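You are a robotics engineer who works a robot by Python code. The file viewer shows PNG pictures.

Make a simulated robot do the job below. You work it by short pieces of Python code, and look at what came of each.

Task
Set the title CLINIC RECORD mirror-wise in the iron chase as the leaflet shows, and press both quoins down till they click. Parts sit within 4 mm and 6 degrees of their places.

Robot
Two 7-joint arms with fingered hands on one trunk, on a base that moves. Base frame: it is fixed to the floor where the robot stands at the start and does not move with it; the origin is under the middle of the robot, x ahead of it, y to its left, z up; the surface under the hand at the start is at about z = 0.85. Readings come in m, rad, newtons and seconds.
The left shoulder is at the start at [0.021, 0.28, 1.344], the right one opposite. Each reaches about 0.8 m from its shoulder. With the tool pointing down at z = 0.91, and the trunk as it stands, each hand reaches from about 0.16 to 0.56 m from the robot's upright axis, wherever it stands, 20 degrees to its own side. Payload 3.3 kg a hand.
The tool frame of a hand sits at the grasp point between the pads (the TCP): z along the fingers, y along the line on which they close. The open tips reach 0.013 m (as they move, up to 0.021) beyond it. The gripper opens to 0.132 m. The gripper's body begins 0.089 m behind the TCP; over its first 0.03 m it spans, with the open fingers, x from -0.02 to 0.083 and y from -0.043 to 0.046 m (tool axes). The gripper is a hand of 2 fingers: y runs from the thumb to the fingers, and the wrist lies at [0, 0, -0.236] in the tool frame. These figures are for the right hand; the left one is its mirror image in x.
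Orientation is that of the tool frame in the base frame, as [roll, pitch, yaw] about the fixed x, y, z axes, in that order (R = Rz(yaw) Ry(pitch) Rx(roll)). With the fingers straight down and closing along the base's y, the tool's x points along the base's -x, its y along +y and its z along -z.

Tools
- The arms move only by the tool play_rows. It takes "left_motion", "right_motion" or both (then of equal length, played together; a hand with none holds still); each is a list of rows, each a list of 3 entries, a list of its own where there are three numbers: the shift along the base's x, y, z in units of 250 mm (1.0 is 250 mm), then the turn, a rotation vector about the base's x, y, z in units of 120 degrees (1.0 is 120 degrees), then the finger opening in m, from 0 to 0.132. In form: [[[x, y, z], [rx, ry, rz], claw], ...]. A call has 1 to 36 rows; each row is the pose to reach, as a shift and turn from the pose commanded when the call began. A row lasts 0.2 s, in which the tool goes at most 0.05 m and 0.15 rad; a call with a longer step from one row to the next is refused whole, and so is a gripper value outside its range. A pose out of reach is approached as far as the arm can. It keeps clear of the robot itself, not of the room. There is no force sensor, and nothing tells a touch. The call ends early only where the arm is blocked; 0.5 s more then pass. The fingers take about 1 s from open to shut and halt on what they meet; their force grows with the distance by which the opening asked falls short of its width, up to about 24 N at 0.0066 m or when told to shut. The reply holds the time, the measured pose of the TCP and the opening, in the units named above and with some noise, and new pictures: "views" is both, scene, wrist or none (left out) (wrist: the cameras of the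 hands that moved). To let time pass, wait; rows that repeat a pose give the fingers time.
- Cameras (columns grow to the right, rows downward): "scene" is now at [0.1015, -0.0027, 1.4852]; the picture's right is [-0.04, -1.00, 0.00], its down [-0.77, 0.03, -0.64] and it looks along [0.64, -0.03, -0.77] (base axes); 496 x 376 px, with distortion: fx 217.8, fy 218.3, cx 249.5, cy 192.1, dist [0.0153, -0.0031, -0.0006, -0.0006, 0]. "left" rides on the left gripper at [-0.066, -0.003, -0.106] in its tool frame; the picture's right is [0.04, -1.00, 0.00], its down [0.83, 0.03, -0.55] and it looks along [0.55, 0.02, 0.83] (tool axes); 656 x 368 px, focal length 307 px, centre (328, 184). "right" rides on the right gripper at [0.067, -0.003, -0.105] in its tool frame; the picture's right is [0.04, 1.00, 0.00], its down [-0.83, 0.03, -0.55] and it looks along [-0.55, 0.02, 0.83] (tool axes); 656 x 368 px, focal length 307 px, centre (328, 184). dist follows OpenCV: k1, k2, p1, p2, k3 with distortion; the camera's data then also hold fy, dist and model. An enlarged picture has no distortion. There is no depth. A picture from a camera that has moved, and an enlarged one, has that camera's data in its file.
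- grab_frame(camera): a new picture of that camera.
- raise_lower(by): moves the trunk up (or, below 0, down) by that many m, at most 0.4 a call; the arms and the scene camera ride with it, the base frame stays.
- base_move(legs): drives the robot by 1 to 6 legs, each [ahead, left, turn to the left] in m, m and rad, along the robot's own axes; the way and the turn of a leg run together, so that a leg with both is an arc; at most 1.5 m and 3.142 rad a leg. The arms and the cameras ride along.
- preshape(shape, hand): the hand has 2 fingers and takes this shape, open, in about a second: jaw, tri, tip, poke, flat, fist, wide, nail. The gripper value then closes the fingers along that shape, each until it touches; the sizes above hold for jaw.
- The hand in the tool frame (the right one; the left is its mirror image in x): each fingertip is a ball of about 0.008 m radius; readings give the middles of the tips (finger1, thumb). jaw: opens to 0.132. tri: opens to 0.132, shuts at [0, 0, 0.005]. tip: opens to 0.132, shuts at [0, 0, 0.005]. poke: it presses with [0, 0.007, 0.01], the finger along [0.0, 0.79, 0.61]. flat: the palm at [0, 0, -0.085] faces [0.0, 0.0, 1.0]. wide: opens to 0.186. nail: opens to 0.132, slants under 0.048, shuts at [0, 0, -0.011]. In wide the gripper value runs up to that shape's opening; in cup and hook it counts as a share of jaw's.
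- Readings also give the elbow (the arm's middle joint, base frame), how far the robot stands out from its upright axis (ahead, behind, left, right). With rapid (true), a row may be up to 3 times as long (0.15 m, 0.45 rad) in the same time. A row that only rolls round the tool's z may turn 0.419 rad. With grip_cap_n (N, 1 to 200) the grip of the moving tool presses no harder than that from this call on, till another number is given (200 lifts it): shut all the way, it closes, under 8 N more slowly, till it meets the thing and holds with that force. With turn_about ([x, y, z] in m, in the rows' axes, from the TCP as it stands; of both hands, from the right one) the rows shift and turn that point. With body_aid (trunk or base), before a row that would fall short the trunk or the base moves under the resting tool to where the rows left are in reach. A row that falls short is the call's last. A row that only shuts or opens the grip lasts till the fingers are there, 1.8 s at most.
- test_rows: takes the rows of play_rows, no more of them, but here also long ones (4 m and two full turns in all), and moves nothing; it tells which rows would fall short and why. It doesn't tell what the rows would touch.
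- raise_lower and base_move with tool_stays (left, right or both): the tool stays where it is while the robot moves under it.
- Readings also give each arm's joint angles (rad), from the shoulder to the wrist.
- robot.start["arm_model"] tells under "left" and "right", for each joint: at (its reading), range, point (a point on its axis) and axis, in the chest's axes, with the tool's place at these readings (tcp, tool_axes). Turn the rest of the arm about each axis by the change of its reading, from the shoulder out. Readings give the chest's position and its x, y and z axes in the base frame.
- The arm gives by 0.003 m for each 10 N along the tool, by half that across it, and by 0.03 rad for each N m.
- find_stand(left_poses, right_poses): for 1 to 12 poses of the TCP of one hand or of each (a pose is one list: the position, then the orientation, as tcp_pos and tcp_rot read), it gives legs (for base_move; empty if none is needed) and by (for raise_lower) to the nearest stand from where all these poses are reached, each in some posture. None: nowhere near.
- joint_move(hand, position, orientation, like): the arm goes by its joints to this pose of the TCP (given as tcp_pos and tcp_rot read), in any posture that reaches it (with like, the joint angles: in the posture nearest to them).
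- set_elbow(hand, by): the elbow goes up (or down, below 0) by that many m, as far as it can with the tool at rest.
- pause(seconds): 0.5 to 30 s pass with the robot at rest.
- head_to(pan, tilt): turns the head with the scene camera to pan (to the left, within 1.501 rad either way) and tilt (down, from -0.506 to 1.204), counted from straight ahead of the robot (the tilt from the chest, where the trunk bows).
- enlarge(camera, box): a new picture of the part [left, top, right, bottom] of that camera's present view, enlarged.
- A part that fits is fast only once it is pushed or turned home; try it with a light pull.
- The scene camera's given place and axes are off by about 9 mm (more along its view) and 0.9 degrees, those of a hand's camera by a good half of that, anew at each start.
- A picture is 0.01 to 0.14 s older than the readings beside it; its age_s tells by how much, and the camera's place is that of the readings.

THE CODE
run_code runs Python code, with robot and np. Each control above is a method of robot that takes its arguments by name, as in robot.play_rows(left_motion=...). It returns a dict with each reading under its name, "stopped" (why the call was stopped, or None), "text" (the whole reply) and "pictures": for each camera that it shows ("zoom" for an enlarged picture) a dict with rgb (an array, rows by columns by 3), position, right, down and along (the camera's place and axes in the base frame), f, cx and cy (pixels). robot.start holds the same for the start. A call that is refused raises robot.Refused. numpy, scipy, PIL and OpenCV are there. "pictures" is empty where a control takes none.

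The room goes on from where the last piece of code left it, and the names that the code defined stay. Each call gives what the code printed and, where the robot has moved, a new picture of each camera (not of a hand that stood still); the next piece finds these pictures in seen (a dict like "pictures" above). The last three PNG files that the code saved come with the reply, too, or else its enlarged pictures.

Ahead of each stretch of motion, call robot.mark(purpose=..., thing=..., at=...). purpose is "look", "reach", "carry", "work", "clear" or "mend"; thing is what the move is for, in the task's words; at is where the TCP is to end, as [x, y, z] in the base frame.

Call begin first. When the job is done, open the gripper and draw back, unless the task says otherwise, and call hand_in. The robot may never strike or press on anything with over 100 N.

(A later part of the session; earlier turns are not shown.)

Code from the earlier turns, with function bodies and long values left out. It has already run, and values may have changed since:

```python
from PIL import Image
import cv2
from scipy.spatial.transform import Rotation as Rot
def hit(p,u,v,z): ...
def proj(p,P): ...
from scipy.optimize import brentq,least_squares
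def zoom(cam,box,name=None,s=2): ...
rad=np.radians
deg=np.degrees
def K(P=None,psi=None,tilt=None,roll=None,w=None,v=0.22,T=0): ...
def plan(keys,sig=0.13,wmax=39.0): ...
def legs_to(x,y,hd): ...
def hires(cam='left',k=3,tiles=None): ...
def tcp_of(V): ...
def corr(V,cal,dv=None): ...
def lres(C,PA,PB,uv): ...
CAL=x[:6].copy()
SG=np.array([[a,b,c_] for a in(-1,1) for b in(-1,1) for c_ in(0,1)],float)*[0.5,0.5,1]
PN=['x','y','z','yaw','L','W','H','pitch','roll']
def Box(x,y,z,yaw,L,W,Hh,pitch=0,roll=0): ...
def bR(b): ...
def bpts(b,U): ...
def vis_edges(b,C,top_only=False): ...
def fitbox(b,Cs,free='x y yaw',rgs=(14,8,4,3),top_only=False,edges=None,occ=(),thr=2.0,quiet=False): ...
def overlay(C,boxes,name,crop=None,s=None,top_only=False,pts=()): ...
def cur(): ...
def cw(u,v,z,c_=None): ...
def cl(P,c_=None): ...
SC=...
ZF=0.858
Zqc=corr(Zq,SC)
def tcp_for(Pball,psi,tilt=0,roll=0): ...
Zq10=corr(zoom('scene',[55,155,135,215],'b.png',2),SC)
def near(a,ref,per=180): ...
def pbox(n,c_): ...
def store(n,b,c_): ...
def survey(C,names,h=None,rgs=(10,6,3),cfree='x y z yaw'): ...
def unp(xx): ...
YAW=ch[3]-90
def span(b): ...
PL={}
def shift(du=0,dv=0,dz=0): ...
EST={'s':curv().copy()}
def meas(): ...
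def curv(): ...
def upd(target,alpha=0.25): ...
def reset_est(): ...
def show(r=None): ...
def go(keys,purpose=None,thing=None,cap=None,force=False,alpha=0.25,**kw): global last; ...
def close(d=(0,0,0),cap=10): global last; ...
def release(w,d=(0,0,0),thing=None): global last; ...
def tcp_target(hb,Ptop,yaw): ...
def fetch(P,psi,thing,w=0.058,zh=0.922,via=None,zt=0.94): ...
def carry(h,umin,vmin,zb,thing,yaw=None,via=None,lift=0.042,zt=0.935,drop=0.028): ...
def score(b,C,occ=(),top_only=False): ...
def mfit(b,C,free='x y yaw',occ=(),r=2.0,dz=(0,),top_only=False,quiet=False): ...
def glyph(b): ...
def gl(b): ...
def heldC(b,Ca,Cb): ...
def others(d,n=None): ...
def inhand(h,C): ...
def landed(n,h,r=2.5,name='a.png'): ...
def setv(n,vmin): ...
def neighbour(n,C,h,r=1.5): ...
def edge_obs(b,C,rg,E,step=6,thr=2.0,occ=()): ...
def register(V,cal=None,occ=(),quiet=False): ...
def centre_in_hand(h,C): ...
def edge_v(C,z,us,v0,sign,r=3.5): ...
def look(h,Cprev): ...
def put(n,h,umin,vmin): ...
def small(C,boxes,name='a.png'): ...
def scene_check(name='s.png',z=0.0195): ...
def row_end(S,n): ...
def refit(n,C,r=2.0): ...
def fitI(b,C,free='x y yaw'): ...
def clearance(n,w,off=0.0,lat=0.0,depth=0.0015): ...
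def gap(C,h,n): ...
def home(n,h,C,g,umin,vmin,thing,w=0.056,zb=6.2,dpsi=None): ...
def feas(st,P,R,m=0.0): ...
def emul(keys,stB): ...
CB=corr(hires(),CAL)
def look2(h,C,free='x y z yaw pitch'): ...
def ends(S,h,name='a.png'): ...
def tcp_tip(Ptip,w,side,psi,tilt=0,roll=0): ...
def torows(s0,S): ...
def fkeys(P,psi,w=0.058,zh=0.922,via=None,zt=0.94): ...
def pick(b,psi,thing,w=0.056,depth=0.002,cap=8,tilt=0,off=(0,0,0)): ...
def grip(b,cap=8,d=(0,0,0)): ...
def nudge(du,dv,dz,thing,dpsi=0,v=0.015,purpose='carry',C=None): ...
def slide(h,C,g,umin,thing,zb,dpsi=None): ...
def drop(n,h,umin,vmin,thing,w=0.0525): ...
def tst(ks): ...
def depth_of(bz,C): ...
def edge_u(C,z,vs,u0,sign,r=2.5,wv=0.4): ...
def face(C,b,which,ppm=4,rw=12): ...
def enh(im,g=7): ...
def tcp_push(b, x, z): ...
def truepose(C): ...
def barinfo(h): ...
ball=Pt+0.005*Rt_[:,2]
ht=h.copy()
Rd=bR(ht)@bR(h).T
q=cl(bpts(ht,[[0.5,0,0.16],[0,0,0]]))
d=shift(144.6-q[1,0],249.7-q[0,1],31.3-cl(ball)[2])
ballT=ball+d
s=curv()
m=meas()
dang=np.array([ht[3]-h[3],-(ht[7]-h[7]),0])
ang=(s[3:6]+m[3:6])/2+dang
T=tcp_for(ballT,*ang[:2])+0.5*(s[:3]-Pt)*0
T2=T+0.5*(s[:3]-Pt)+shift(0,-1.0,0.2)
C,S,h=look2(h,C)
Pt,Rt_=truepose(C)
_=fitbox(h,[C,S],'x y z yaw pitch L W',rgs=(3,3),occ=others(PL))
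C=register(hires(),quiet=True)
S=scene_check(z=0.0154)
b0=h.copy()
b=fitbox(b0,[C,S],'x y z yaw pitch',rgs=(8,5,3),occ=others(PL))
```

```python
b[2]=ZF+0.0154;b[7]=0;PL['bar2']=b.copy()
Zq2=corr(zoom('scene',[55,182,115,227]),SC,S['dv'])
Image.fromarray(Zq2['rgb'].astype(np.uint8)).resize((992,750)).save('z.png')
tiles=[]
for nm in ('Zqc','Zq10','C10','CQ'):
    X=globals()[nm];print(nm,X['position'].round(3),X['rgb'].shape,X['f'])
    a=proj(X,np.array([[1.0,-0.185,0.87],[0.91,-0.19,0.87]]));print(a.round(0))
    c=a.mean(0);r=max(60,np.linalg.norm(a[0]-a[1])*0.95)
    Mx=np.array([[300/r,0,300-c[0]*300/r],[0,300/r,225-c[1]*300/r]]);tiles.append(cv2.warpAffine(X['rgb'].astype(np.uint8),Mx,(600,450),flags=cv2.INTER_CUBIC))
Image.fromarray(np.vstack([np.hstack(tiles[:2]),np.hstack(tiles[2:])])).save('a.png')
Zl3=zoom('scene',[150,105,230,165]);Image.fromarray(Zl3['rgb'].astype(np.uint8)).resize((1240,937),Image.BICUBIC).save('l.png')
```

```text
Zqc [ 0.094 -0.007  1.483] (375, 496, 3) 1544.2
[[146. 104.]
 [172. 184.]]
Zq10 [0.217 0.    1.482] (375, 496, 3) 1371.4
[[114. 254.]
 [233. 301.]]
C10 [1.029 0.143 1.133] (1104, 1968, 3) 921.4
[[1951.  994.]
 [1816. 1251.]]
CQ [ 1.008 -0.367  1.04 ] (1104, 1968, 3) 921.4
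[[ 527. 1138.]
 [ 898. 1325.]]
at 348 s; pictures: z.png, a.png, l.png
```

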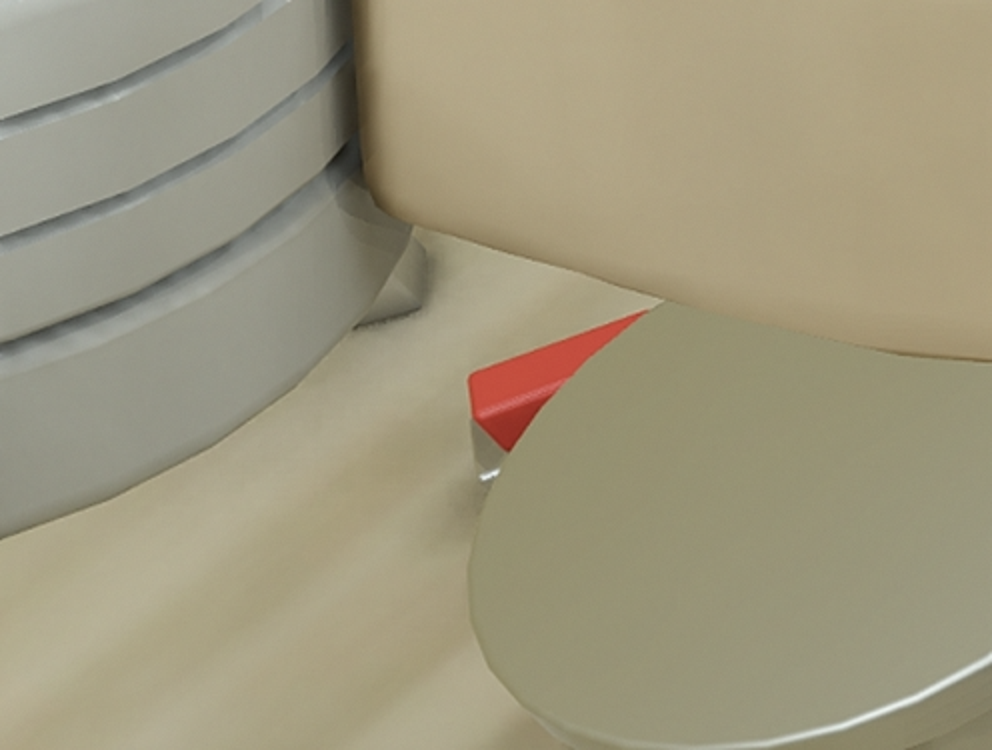

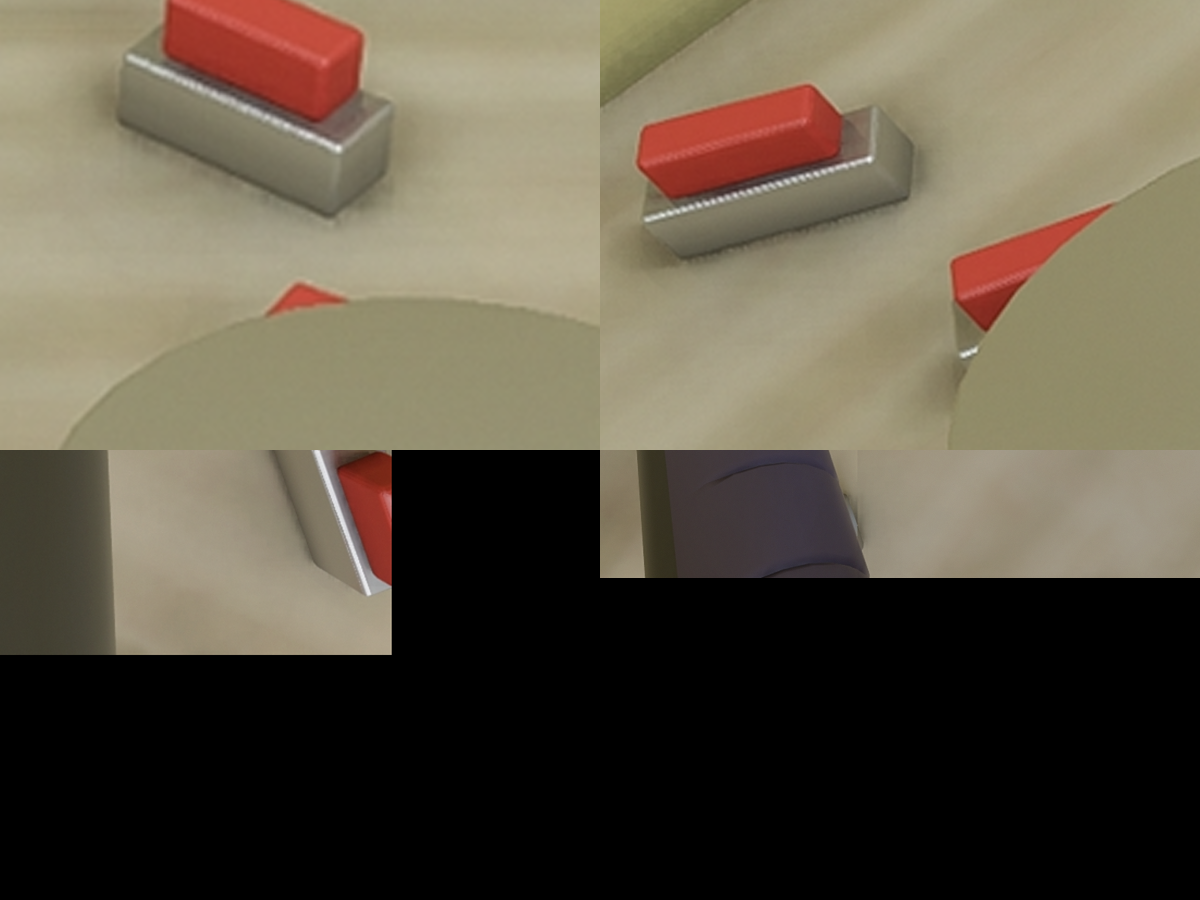

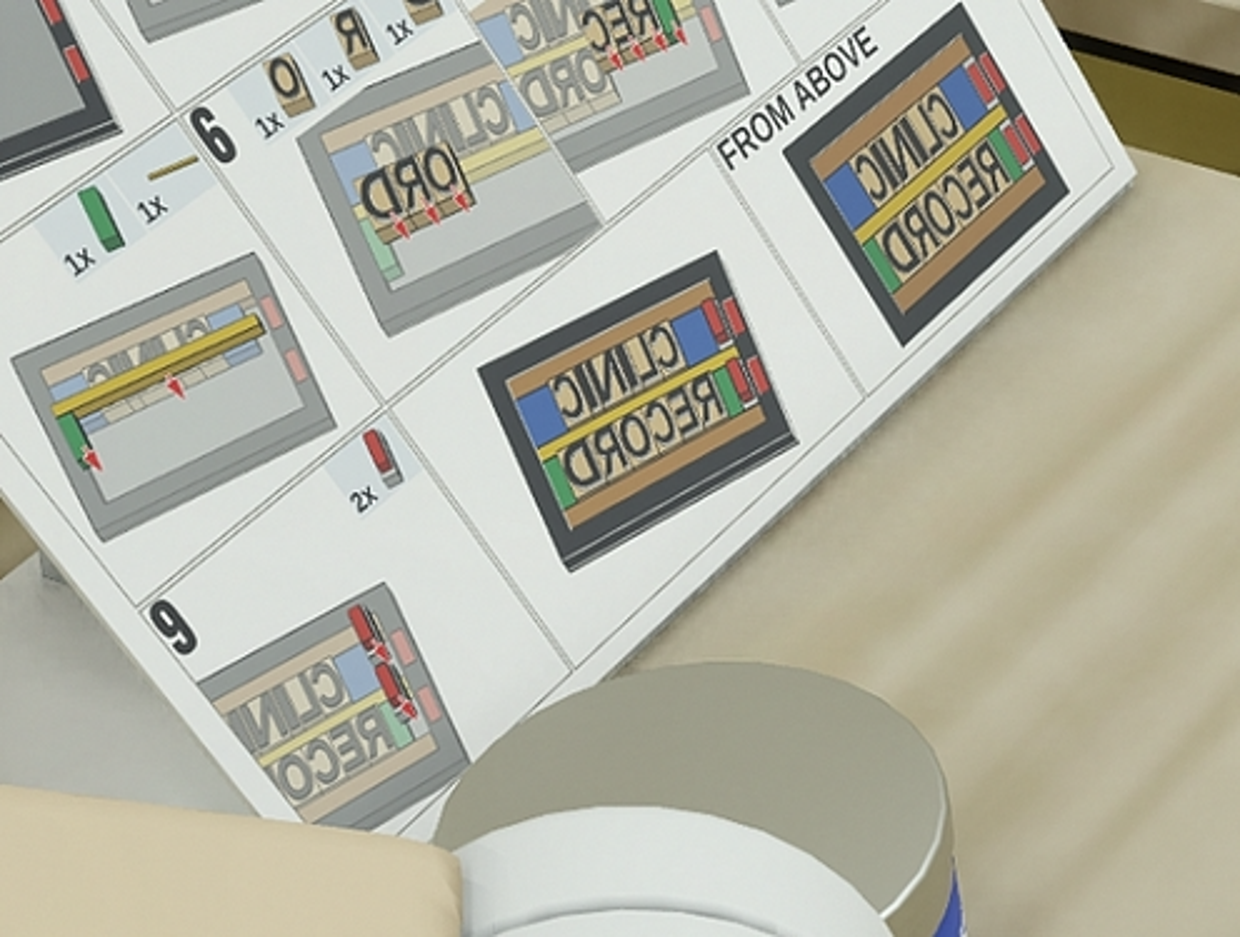

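```python
def showcrop(X,c,r):
    Mx=np.array([[300/r,0,300-c[0]*300/r],[0,300/r,225-c[1]*300/r]]);return Mx
X=Zq10;a=proj(X,np.array([[1.0,-0.185,0.87],[0.91,-0.19,0.87]]));c=a.mean(0);r=max(60,np.linalg.norm(a[0]-a[1])*0.95)
def px(u,v): return (u-600-300)*r/300+c[0],(v-225)*r/300+c[1]
zb_=0.8501
p1=hit(X,*px(680,260),zb_);p2=hit(X,*px(910,198),zb_);print(p1,p2,np.linalg.norm(p1-p2))
d=(p1-p2)/np.linalg.norm(p1-p2);yw=deg(np.arctan2(d[1],d[0]));n_=np.array([d[1],-d[0],0]);cen=(p1+p2)/2+n_*0.009
qb=Box(cen[0],cen[1],zb_+0.0154,yw,0.049,0.018,0.0154);qr=Box(cen[0],cen[1],zb_+0.029,yw,0.036,0.013,0.0136)
qb=fitbox(qb,[Zq10],'x y yaw',rgs=(6,4,3),occ=[qr]);qr[:2]=qb[:2];qr[3]=qb[3]
qb=fitbox(qb,[Zq10,Zqc],'x y yaw L W',rgs=(5,3,3),occ=[qr])
qr=fitbox(qr,[Zq10,Zqc],'x y z yaw L W',rgs=(6,4,3))
overlay(Zq10,[qb,qr],'a.png',crop=(40,190,290,340),s=4.5);overlay(Zqc,[qb,qr],'b.png',crop=(70,70,220,190),s=6)
```

```text
[ 1.0158 -0.1644  0.8501] [ 0.9833 -0.2004  0.8501] 0.04844490329426072
fit [1006.1 -188.2  865.5] yaw 47.25 [49.  18.  15.4] pr [0. 0.] n 44 inl 0.57 med 0.86
fit [1004.9 -188.1  865.5] yaw 49.23 [48.1 17.5 15.4] pr [0. 0.] n 73 inl 0.73 med 0.69
fit [1008.1 -188.6  876.5] yaw 47.80 [33.7 14.5 13.6] pr [0. 0.] n 65 inl 0.97 med 0.23
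at 348 s; pictures: a.png, b.png
```

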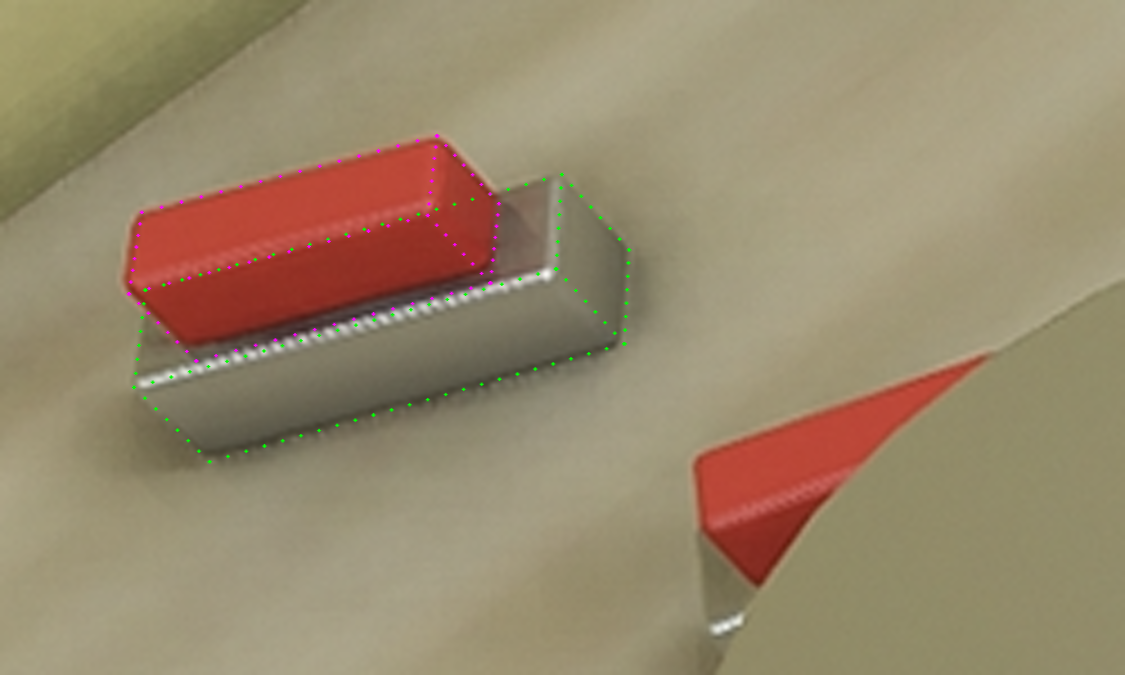

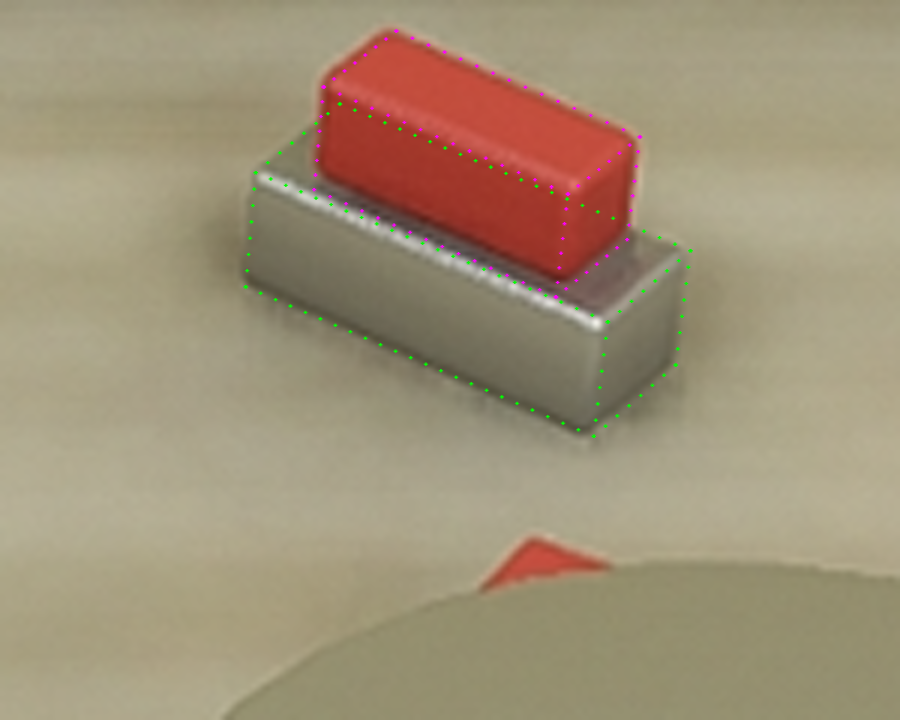

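```python
zr=0.8785
f_=lambda u,v:hit(Zq10,40+u/4.5,190+v/4.5,zr)
q1=[f_(138,212),f_(125,290),f_(437,136),f_(428,210)];print(np.mean(q1,0),np.linalg.norm(q1[0]-q1[2]),np.linalg.norm(q1[0]-q1[1]))
a1,a2,a3=f_(695,460),f_(705,530),f_(990,352);d=(a1-a3)/np.linalg.norm(a1-a3);print(a1,a2,deg(np.arctan2(d[1],d[0])))
Q2c=(a1+a2)/2-d*0.0168;print('Q2',Q2c)
Q1=Box(1.005,-0.188,zr,48.3,0.0337,0.0142,0.013);Q2=Box(Q2c[0],Q2c[1],zr,deg(np.arctan2(d[1],d[0])),0.0337,0.0142,0.013)
# tin rim from two views
k=1/0.6
pc=[(628,270),(650,185),(720,120),(800,97),(880,100),(950,140),(984,215),(965,295),(905,365),(760,407),(680,385),(640,335)]
ps=[(468,560),(485,500),(545,405),(640,315),(480,640),(530,712)]
def circ(Pp):
    A=np.c_[2*Pp[:,:2],np.ones(len(Pp))];x=np.linalg.lstsq(A,(Pp[:,:2]**2).sum(1),rcond=None)[0];r=np.sqrt(x[2]+x[0]**2+x[1]**2);return x[:2].round(4),round(r,4)
for z in (0.915,0.92,0.925,0.93):
    print(z,circ(np.array([hit(CB,u*k,v*k,z) for u,v in pc])),[np.round(hit(Zq2,u/2,v/2,z)[:2],3).tolist() for u,v in ps[:4]])
Zt3=corr(zoom('scene',[75,185,150,242]),SC,S['dv']);Image.fromarray(Zt3['rgb'].astype(np.uint8)).resize((992,750)).save('z.png')
```

```text
[ 1.0061 -0.1881  0.8785] 0.03406378240945471 0.013868583034749941
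[ 0.9244 -0.1824  0.8785] [ 0.914  -0.1754  0.8785] 56.01194633860787
Q2 [ 0.9098 -0.1928  0.8785]
0.915 (array([ 0.7635, -0.1897]), np.float64(0.0703)) [[0.847, -0.141], [0.856, -0.152], [0.865, -0.172], [0.866, -0.196]]
0.92 (array([ 0.7661, -0.1873]), np.float64(0.0685)) [[0.842, -0.14], [0.85, -0.151], [0.859, -0.171], [0.86, -0.194]]
0.925 (array([ 0.7687, -0.185 ]), np.float64(0.0667)) [[0.836, -0.138], [0.845, -0.149], [0.853, -0.169], [0.855, -0.192]]
0.93 (array([ 0.7713, -0.1827]), np.float64(0.0649)) [[0.831, -0.137], [0.839, -0.148], [0.848, -0.168], [0.849, -0.191]]
at 348 s; pictures: z.png
```

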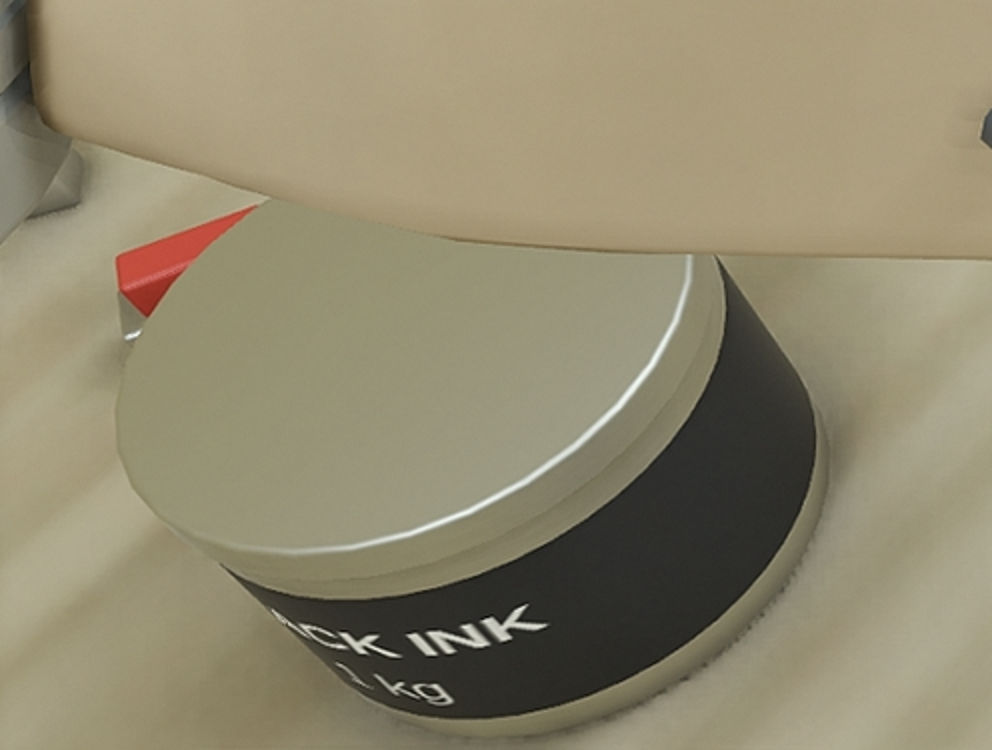

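```python
slot1=cw(45.1,240,ZF+0.0285);slot2=cw(109,240,ZF+0.0285);print(slot1,slot2)
def tste(ks,st):
    k=emul(ks,st);s0,S_=plan(k);rows=torows(s0,S_)
    rows=[rows[i] for i in np.round(np.linspace(0,len(rows)-1,min(36,len(rows)))).astype(int)]
    return robot.test_rows(left_motion=rows)['text'].split('\n')[0][:200]
h0=K([0.43,-0.2,0.95],psi=88,tilt=0)
for y in (0.0,-0.03,-0.06):
    st=(0.203,y,rad(-87))
    a=[h0,K([0.66,-0.12,1.0],psi=115),K([0.90,-0.19,0.99],psi=146),K(Q2[:3],psi=146),K([0.90,-0.19,1.0]),K([0.68,-0.25,1.0],psi=115),K(slot1+[0,0,0.04],psi=88),K(slot1)]
    print(y,'Q2',tste(a,st))
    for tl in (-16,-24):
        a=[h0,K(slot1+[0,0,0.04]),K([0.70,-0.25,1.0],psi=30,tilt=tl/2),K([0.93,-0.2,0.99],psi=-30,tilt=tl),K(Q1[:3]+[0,0,0.05],psi=-41.7),K(Q1[:3]),K(Q1[:3]+[0,0,0.05]),K([0.92,-0.2,1.0],psi=-25),K([0.68,-0.25,1.0],psi=40),K(slot2+[0,0,0.04],psi=88),K(slot2),K(slot2+[0,0,0.02],tilt=0),K(slot2),K(slot1)]
        print(y,'Q1',tl,tste(a,st))
```

```text
[ 0.5124 -0.29    0.8865] [ 0.4485 -0.2878  0.8865]
0.0 Q2 left hand would fall short: row 7, 8, 9, 10, 11 (row 7: joint 3, 4 at its end (1 is at the shoulder); short by 0.033 m and 0.052 rad; another posture of the arm reaches the last pose; with body_aid th
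0.0 Q1 -16 every row is in reach
0.0 Q1 -24 every row is in reach
-0.03 Q2 left hand would fall short: row 6, 7, 8, 9, 10, 11, 12, 13, 14, 15 (row 6: joint 3, 4 at its end (1 is at the shoulder); short by 0.008 m and 0.017 rad; another posture of the arm reaches the last pos
-0.03 Q1 -16 left hand would fall short: row 25, 30, 31, 32, 33, 34, 35, 36 (row 25: joint 5 at its end (1 is at the shoulder); short by 0.014 m and 0.07 rad; another posture of the arm reaches the last pose; with
-0.03 Q1 -24 left hand would fall short: row 24, 29, 30, 31, 32, 33, 34, 35, 36 (row 24: joint 5 at its end (1 is at the shoulder); short by 0.029 m and 0.14 rad; another posture of the arm reaches the last pose; 
-0.06 Q2 left hand would fall short: row 6, 7, 8, 9, 10, 11, 12, 13, 14, 15, 16, 17, 18 (row 6: joint 4 at its end (1 is at the shoulder); short by 0.018 m and 0.035 rad; another posture of the arm reaches the
-0.06 Q1 -16 left hand would fall short: row 13, 14, 15, 16, 17, 18, 31, 32, 33, 34, 35, 36 (row 13: joint 3, 5 at its end (1 is at the shoulder); short by 0.02 m and 0.087 rad; another posture of the arm reaches 
-0.06 Q1 -24 left hand would fall short: row 13, 14, 15, 16, 17, 18, 19, 25, 29, 30, 31, 32, 33, 34, 35, 36 (row 13: joint 3, 5 at its end (1 is at the shoulder); short by 0.03 m and 0.14 rad; another posture of t
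at 348 s; pictures: scene
```

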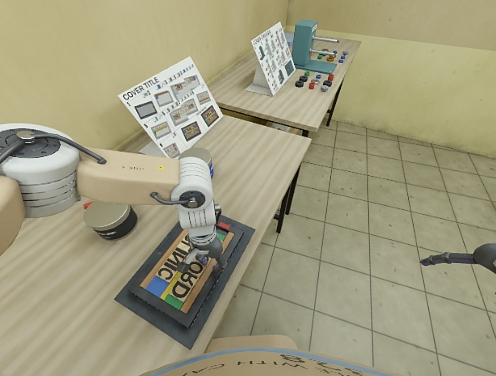

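```python
h0=K([0.43,-0.22,0.94],psi=88,tilt=0)
for y in (0.0,0.015):
    st=(0.203,y,rad(-87))
    a=[h0,K([0.68,-0.27,0.995],psi=115),K([0.89,-0.21,0.99],psi=146),K(Q2[:3]+[0,0,0.04]),K(Q2[:3],psi=146),K(Q2[:3]+[0,0,0.05]),K([0.89,-0.22,0.995]),K([0.68,-0.28,0.995],psi=115),K(slot1+[0,0,0.04],psi=88),K(slot1)]
    print(y,'Q2',tste(a,st))
    for tl in (-10,-16,-20):
        a=[h0,K(slot1+[0,0,0.04]),K([0.70,-0.28,0.995],psi=30,tilt=tl/2),K([0.90,-0.22,0.99],psi=-25,tilt=tl),K(Q1[:3]+[0,0,0.05],psi=-41.7),K(Q1[:3]),K(Q1[:3]+[0,0,0.05]),K([0.90,-0.22,0.995],psi=-20),K([0.68,-0.28,0.995],psi=40),K(slot2+[0,0,0.04],psi=88),K(slot2),K(slot2+[0,0,0.02],tilt=0),K(slot2),K(slot1)]
        print(y,'Q1',tl,tste(a,st))
print(legs_to(0.203,0.0,rad(-87)))
```

```text
0.0 Q2 every row is in reach
0.0 Q1 -10 every row is in reach
0.0 Q1 -16 every row is in reach
0.0 Q1 -20 every row is in reach
0.015 Q2 every row is in reach
0.015 Q1 -10 every row is in reach
0.015 Q1 -16 every row is in reach
0.015 Q1 -20 every row is in reach
[[0, 0, -0.4254364492350666], [0.08778009869779883, 0.016428459227958533, 0]]
at 348 s; pictures: scene
```

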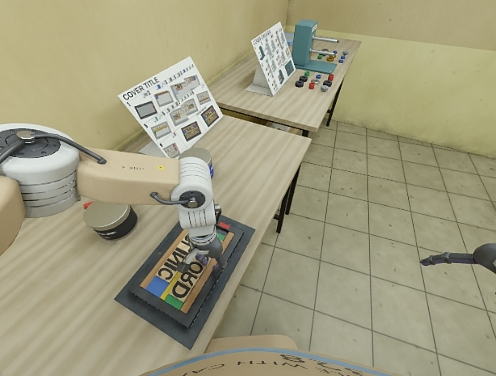

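```python
s=curv()
go([K(s[:3]+[0,0,0.015],v=0.08),K([0.44,-0.21,0.945],tilt=0,psi=92,w=0.048,v=0.14)],'clear','wooden bar')
robot.mark(purpose='reach',thing='quoin',at=[0.91,-0.193,0.88])
last=robot.base_move(legs=[[0.082,-0.007,-0.425]],tool_stays='left');reset_est();show();print(last['robot x, y, heading'],last['stopped'])
p=last['pictures']['scene'];Image.fromarray(cv2.resize(p['rgb'].astype(np.uint8),None,fx=2,fy=2,interpolation=cv2.INTER_CUBIC)).save('s.png')
```

```text
5 rows: every row is in reach
t 349.3 P [ 0.4401 -0.2091  0.9445] ang [91.99 -0.21  0.23] width 0.0482 q [ 1.53  0.06 -1.92  1.41 -1.21  0.02  0.92] stopped None
  off target [ 0.15  0.91 -0.52] [-0.01 -0.21  0.23]
t 353.4 P [ 0.441  -0.2107  0.9449] ang [91.62  0.04  0.  ] width 0.0484 q [ 1.48  0.59 -1.96  2.36 -1.3  -0.37  1.72] stopped None
[0.1967, 0.0055, -1.527] None
at 353 s; pictures: scene, right, left, s.png
```

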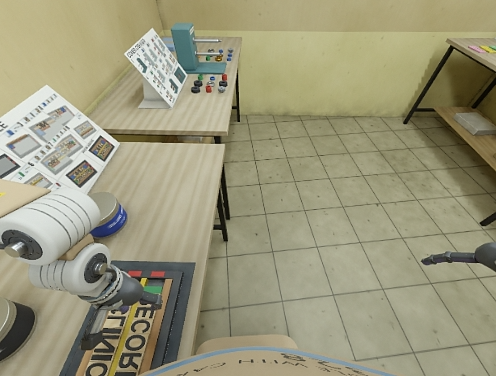

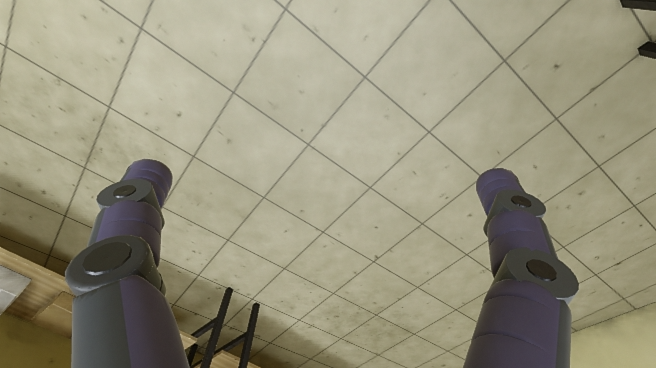

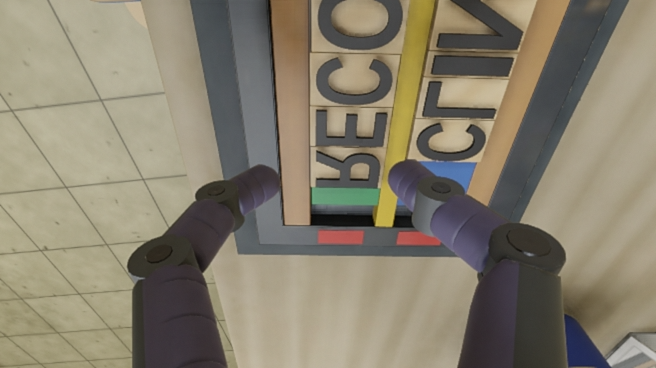

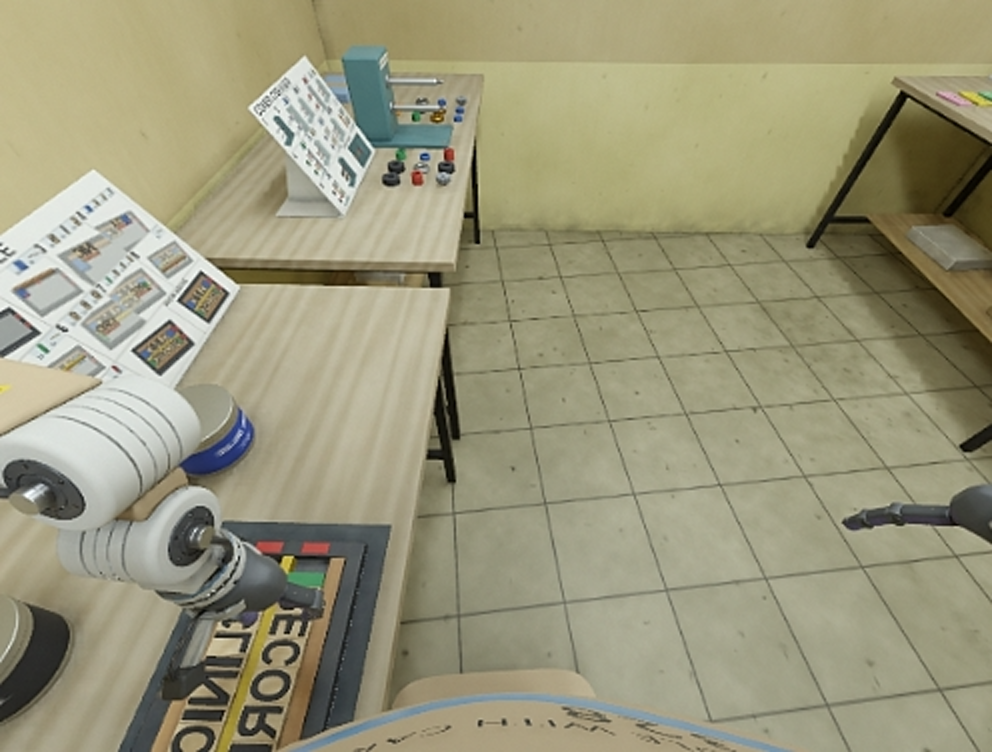

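```python
C=register(hires());DV=C['dv'][:3].copy()
A=Q2[:3]-DV+[0.001,0,0.05]
ks=[K([0.55,-0.26,0.975],psi=103),K([0.68,-0.275,0.992],psi=116),K([0.86,-0.235,0.99],psi=138),K(A+[0,0,0.025],psi=146,v=0.16),K(A,v=0.1)]
print(tst(ks+[K(A-[0,0,0.05])]))
go(ks,'reach','quoin')
V=hires();C=corr(V,CAL);CQ2=C
qbase=lambda q:Box(q[0],q[1],q[2]-0.013,q[3],0.048,0.0175,0.0154)
overlay(C,[Q2,qbase(Q2),Q1,qbase(Q1)],'a.png')
```

```text
reg [-0.9 -0.2 -0.1 -0.8  1.4  0.1] [(167, 1.28), (199, 0.24), (35, 0.47), (46, 0.73)]
(16, 'every row is in reach | left fingertips at the last pose, as now bent (base frame): [[0.893, -0.221, 0.873], [0.929, -0.168, 0.874]]')
15 rows: every row is in reach
t 357.6 P [ 0.9093 -0.1938  0.9291] ang [145.66  -0.09  -0.09] width 0.0484 q [ 1.43  1.35 -2.06  0.87 -1.04  0.36  0.55] stopped None
  off target [-2.46 -1.16  0.51] [-0.34 -0.13 -0.1 ]
at 358 s; pictures: scene, left, a.png
```

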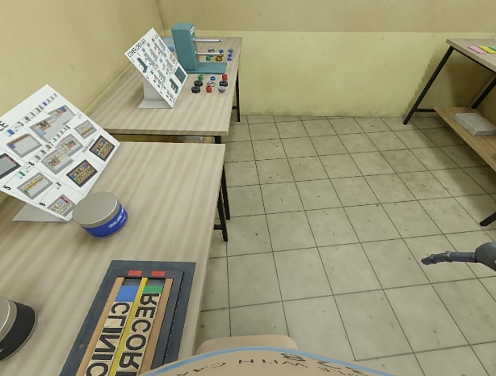

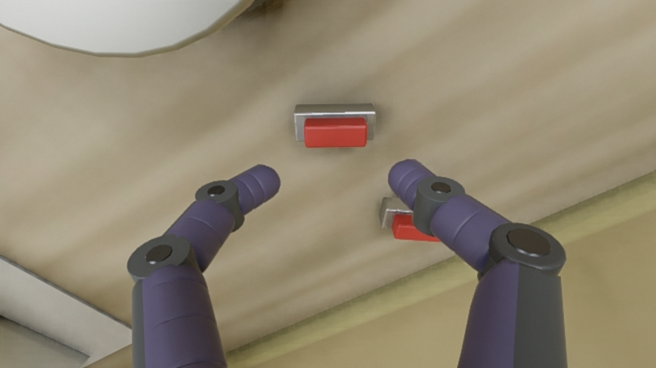

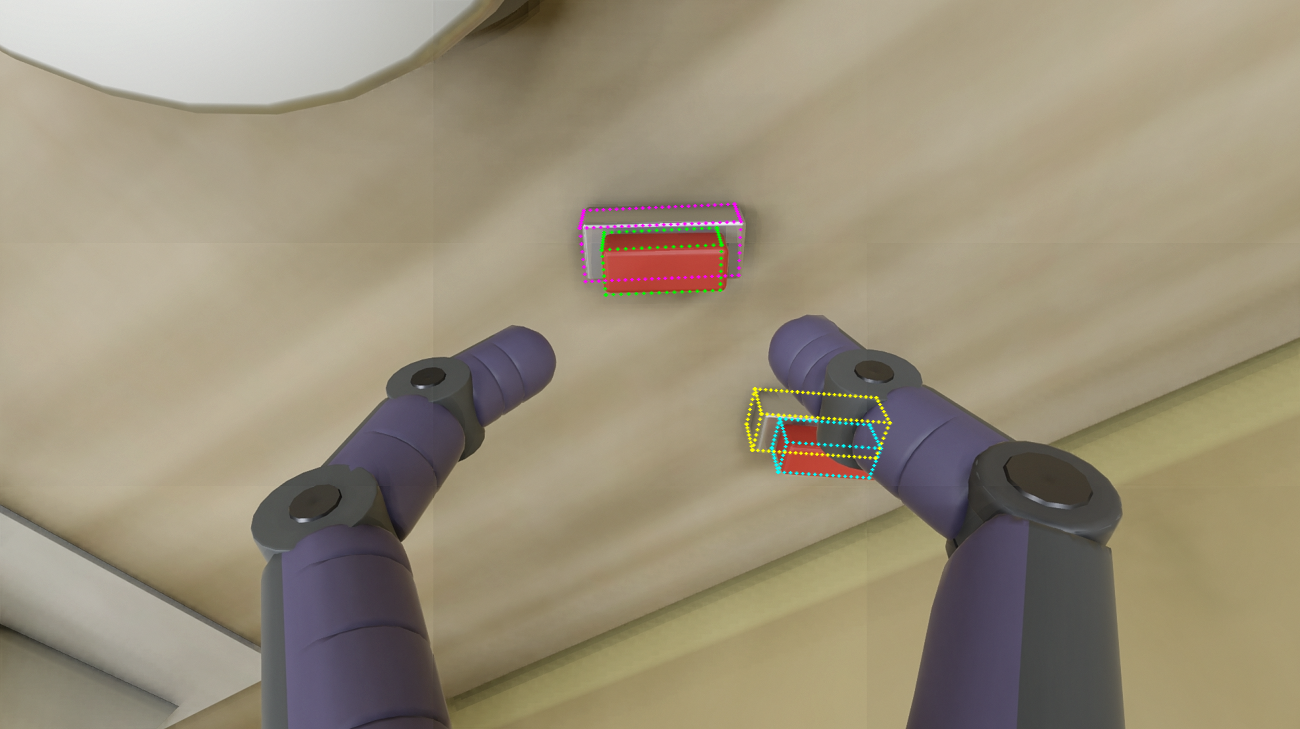

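```python
Zq3=corr(zoom('left',[280,90,390,152]),CAL)
qr=fitbox(Q2,[Zq3],'x y yaw L W',rgs=(10,6,4,3));qb=qbase(qr)
qb=fitbox(qb,[Zq3],'x y yaw L W',rgs=(10,6,4,3),occ=[qr])
overlay(Zq3,[qr,qb],'a.png',s=2);Image.fromarray(Zq3['rgb'].astype(np.uint8)).resize((1312,736),Image.BICUBIC).save('b.png')
```

```text
fit [ 910.3 -192.9  878.5] yaw 54.64 [34.8 13.  13. ] pr [0. 0.] n 211 inl 0.79 med 0.37
fit [ 910.  -191.8  865.5] yaw 55.06 [48.5 17.4 15.4] pr [0. 0.] n 205 inl 0.82 med 0.39
at 358 s; pictures: a.png, b.png
```

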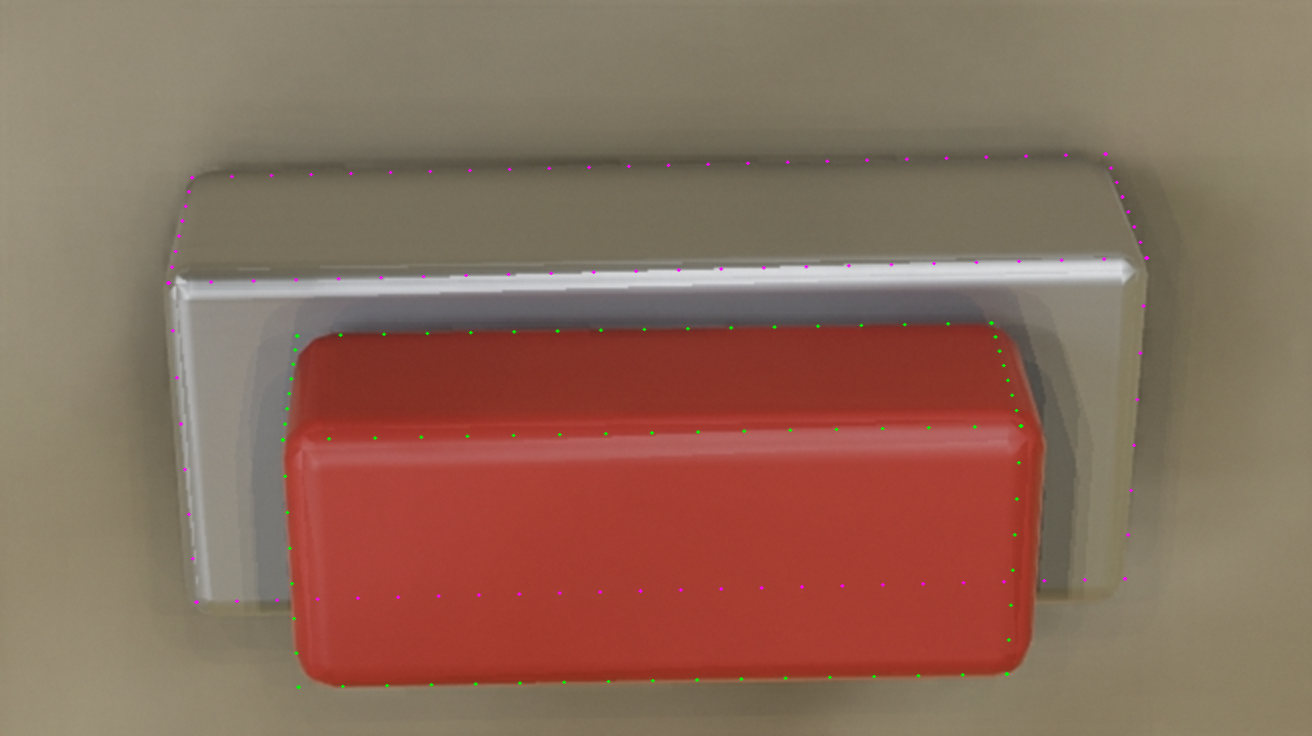

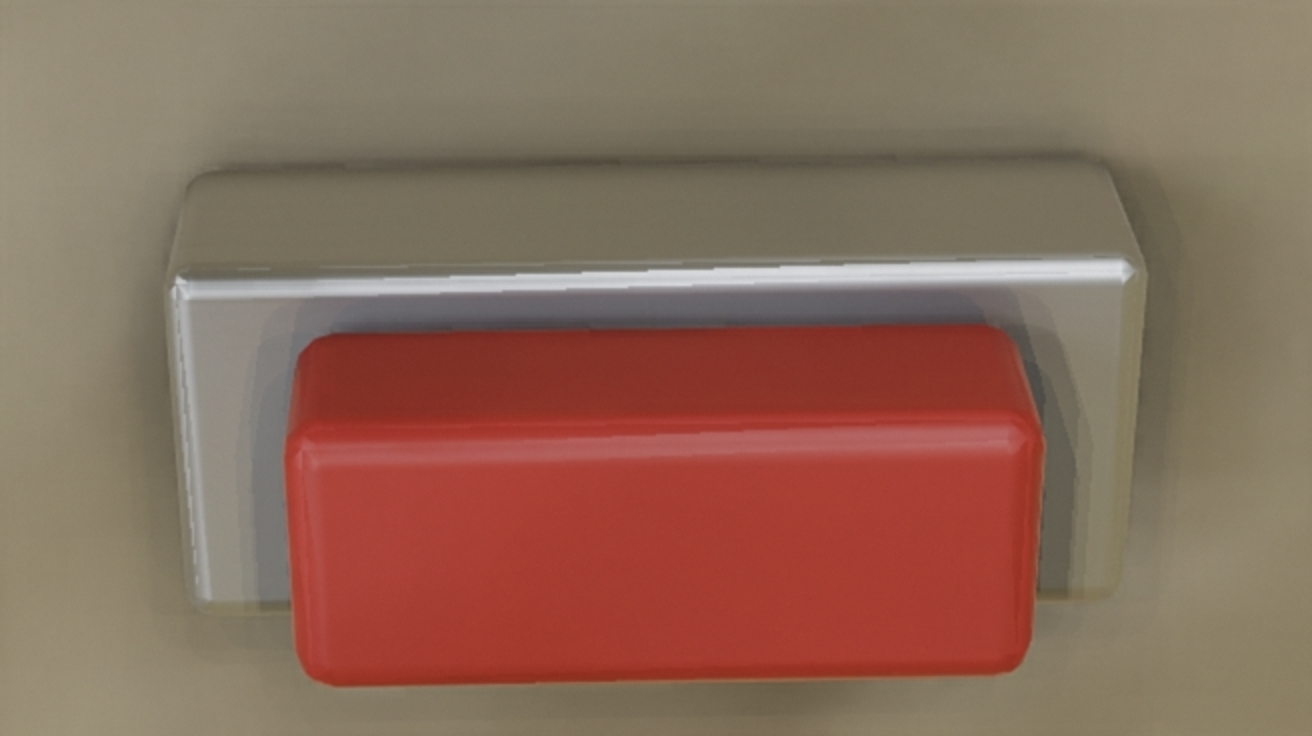

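```python
def qred(qb): o=qb.copy();o[:3]=qb[:3]+bR(qb)[:,2]*0.014;o[4:7]=[0.0358,0.013,0.014];return o
def qfit(qb,Cs,free='x y yaw',rgs=(6,4,3),quiet=False):
    # base and red top as one rigid body
    b=qb.copy();idx=[PN.index(n) for n in free.split()];sc=np.array([1e-3,1e-3,1e-3,1,1e-3,1e-3,1e-3,1,1])[idx];b0=b.copy()
    for rg in rgs:
        O=[]
        for C_ in Cs:
            r=qred(b);O.append((C_,0,edge_obs(b,C_,rg,vis_edges(b,C_,False),occ=[r]+QOCC,thr=2.0)));O.append((C_,1,edge_obs(r,C_,rg,vis_edges(r,C_,False),occ=QOCC,thr=2.0)))
        def f(p):
            bb=b.copy();bb[idx]=b[idx]+p*sc;two=[bb,qred(bb)]
            return np.concatenate([lres(C_,bpts(two[k],A),bpts(two[k],B),uv) for C_,k,(A,B,uv) in O if len(A)]+[(bb[idx]-b0[idx])/sc*0.05])
        s_=least_squares(f,np.zeros(len(idx)),loss='cauchy',f_scale=max(1.0,rg/4));b[idx]+=s_.x*sc
    if not quiet:print('qfit',(b[:3]*1000).round(1),'yaw %.2f'%b[3],'pr',b[7:].round(2),'n',len(s_.fun),'med %.2f'%np.median(abs(s_.fun)))
    return b
QOCC=[]
qb[5]=0.0178;qb[4]=0.0486
qb=qfit(qb,[C]);_=qfit(qb,[C],'x y z yaw');print(depth_of(qred(qb),C))
psi=qb[3]+90;EST['s'][:3]=0.5*EST['s'][:3]+0.5*meas()[:3]
G=tcp_for(qred(qb)[:3]-[0,0,0.0046],psi)
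go([K(G+[0,0,0.017],psi=psi,tilt=0,roll=0,w=0.047,v=0.09),K(G,v=0.05)],'reach','quoin')
V=hires();C=corr(V,CAL);q1_=qfit(qb,[C],rgs=(12,8,5,3));qz=qfit(q1_,[C],'x y z yaw');print(depth_of(qred(q1_),C),depth_of(qred(qz),C))
overlay(C,[qz,qred(qz)],'a.png',crop=(700,300,1300,750),s=1.6)
```

```text
qfit [ 910.1 -192.   865.5] yaw 54.77 pr [0. 0.] n 206 med 0.65
qfit [ 910.  -191.9  866. ] yaw 54.73 pr [0. 0.] n 207 med 0.62
[  2.    0.3 -44.6]
5 rows: every row is in reach
t 359.1 P [ 0.9089 -0.1921  0.8788] ang [145.24  -0.15   0.12] width 0.0479 q [ 1.24  1.25 -2.16  0.78 -0.78  0.51  0.7 ] stopped None
  off target [-1.27 -0.07 -1.07] [ 0.47 -0.15  0.12]
qfit [ 909.6 -191.7  865.5] yaw 53.11 pr [0. 0.] n 216 med 1.07
qfit [ 910.6 -192.6  863. ] yaw 53.46 pr [0. 0.] n 259 med 1.02
[ 0.8 -0.4  5.7] [ 0.6 -1.8  3.2]
at 359 s; pictures: scene, left, a.png
```

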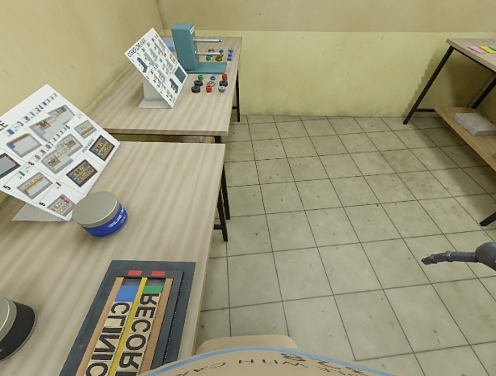

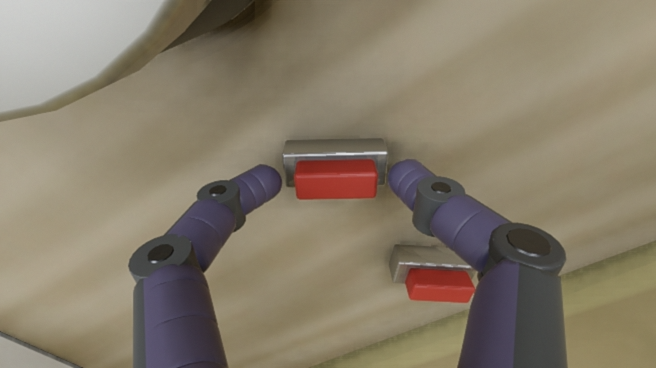

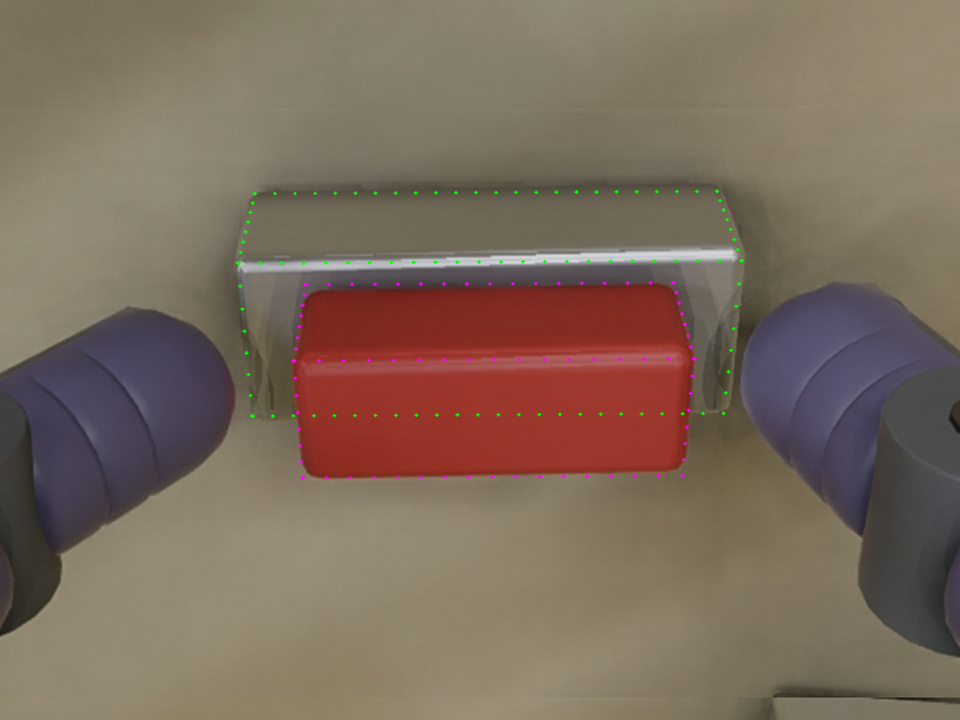

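```python
def redpts(C,qb,pad=25):
    im=C['rgb'].astype(np.float32);a=proj(C,bpts(qred(qb),SG));lo=np.maximum(a.min(0)-pad,0).astype(int);hi=(a.max(0)+pad).astype(int)
    sub=im[lo[1]:hi[1],lo[0]:hi[0]];r=(sub[...,0]-sub[...,1])/(sub.sum(2)+20)
    r=cv2.resize(cv2.GaussianBlur(r,(0,0),0.8),None,fx=3,fy=3,interpolation=cv2.INTER_CUBIC);th=0.5*(np.percentile(r,85)+np.percentile(r,10))*0.85
    m=(r>th).astype(np.uint8);m=cv2.morphologyEx(m,cv2.MORPH_OPEN,np.ones((5,5),np.uint8))
    cs=cv2.findContours(m,cv2.RETR_EXTERNAL,cv2.CHAIN_APPROX_NONE)[0];c0=(a.mean(0)-lo)*3
    c=max(cs,key=lambda c:cv2.pointPolygonTest(c,(float(c0[0]),float(c0[1])),True))[:,0]
    return ((c+0.5)/3+lo)[::max(1,len(c)//160)]
from scipy.spatial import ConvexHull
def sil_res(C,rb,rr,uv):
    ib=rb.copy();ib[4:7]-=2*rr;ib[:3]-=bR(rb)[:,2]*rr;P=bpts(ib,SG);a=proj(C,P);z=((P-C['position'])@C['along'])
    th=np.linspace(0,2*np.pi,24,endpoint=False);pts=(a[:,None]+(rr*C['f']/z)[:,None,None]*np.stack([np.cos(th),np.sin(th)],-1)).reshape(-1,2)
    E=ConvexHull(pts).equations;return (uv@E[:,:2].T+E[:,2]).max(1)
RD_=dict(L=0.0358,W=0.013,H=0.014,r=0.0015)
def qred(qb): o=qb.copy();o[:3]=qb[:3]+bR(qb)[:,2]*RD_['H'];o[4:7]=[RD_['L'],RD_['W'],RD_['H']];return o
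def rfit(qb,Cs,free='x y yaw',quiet=False,name=None):
    U=[redpts(C_,qb) for C_ in Cs];idx=[PN.index(n) for n in free.split()];sc=np.array([1e-3,1e-3,1e-3,1,1e-3,1e-3,1e-3,1,1])[idx]
    def f(p):
        b=qb.copy();b[idx]+=p*sc;return np.concatenate([sil_res(C_,qred(b),RD_['r'],uv) for C_,uv in zip(Cs,U)]+[p*0.05])
    s_=least_squares(f,np.zeros(len(idx)),loss='soft_l1',f_scale=2,diff_step=None,x_scale=1.0);s_=least_squares(f,s_.x,loss='cauchy',f_scale=0.8);b=qb.copy();b[idx]+=s_.x*sc
    if not quiet:print('rfit',(b[:3]*1000).round(1),'yaw %.2f'%b[3],'pr',b[7:].round(2),'med %.2f'%np.median(abs(s_.fun)))
    return b
# size of the red top from both views (each with its own small shift)
U=[redpts(CQ2,qb),redpts(C,qb)]
def f(p):
    out=[]
    for k,(C_,uv) in enumerate(zip((CQ2,C),U)):
        rb=Box(qb[0]+p[0+4*k]/1000,qb[1]+p[1+4*k]/1000,0.8795+p[2+4*k]/1000,qb[3]+p[3+4*k],p[8]/1000,p[9]/1000,p[10]/1000);out.append(sil_res(C_,rb,p[11]/1000,uv))
    return np.concatenate(out+[p[[2,6]]*1.0,(p[0:2]-p[4:6])*0.5,[(p[10]-14)*0.5]])
s_=least_squares(f,[0,0,0,0,0,0,0,0,35.8,13,14,1.5],loss='soft_l1');print(s_.x.round(2),np.median(abs(s_.fun)))
RD_.update(L=s_.x[8]/1000,W=s_.x[9]/1000,r=s_.x[11]/1000,H=s_.x[10]/1000)
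qz=rfit(qb,[C],'x y z yaw');print(depth_of(qred(qz),C));overlay(C,[qz,qred(qz)],'a.png',crop=(700,300,1300,750),s=1.6)
```

```text
[ 0.21 -0.18  0.44 -0.32 -0.25 -0.08 -0.7  -0.34 36.05 13.98 14.16  2.11] 0.1320710385791699
rfit [ 909.9 -192.1  864.6] yaw 54.43 pr [0. 0.] med 0.14
[ 0.6 -0.9  5. ]
at 359 s; pictures: a.png
```

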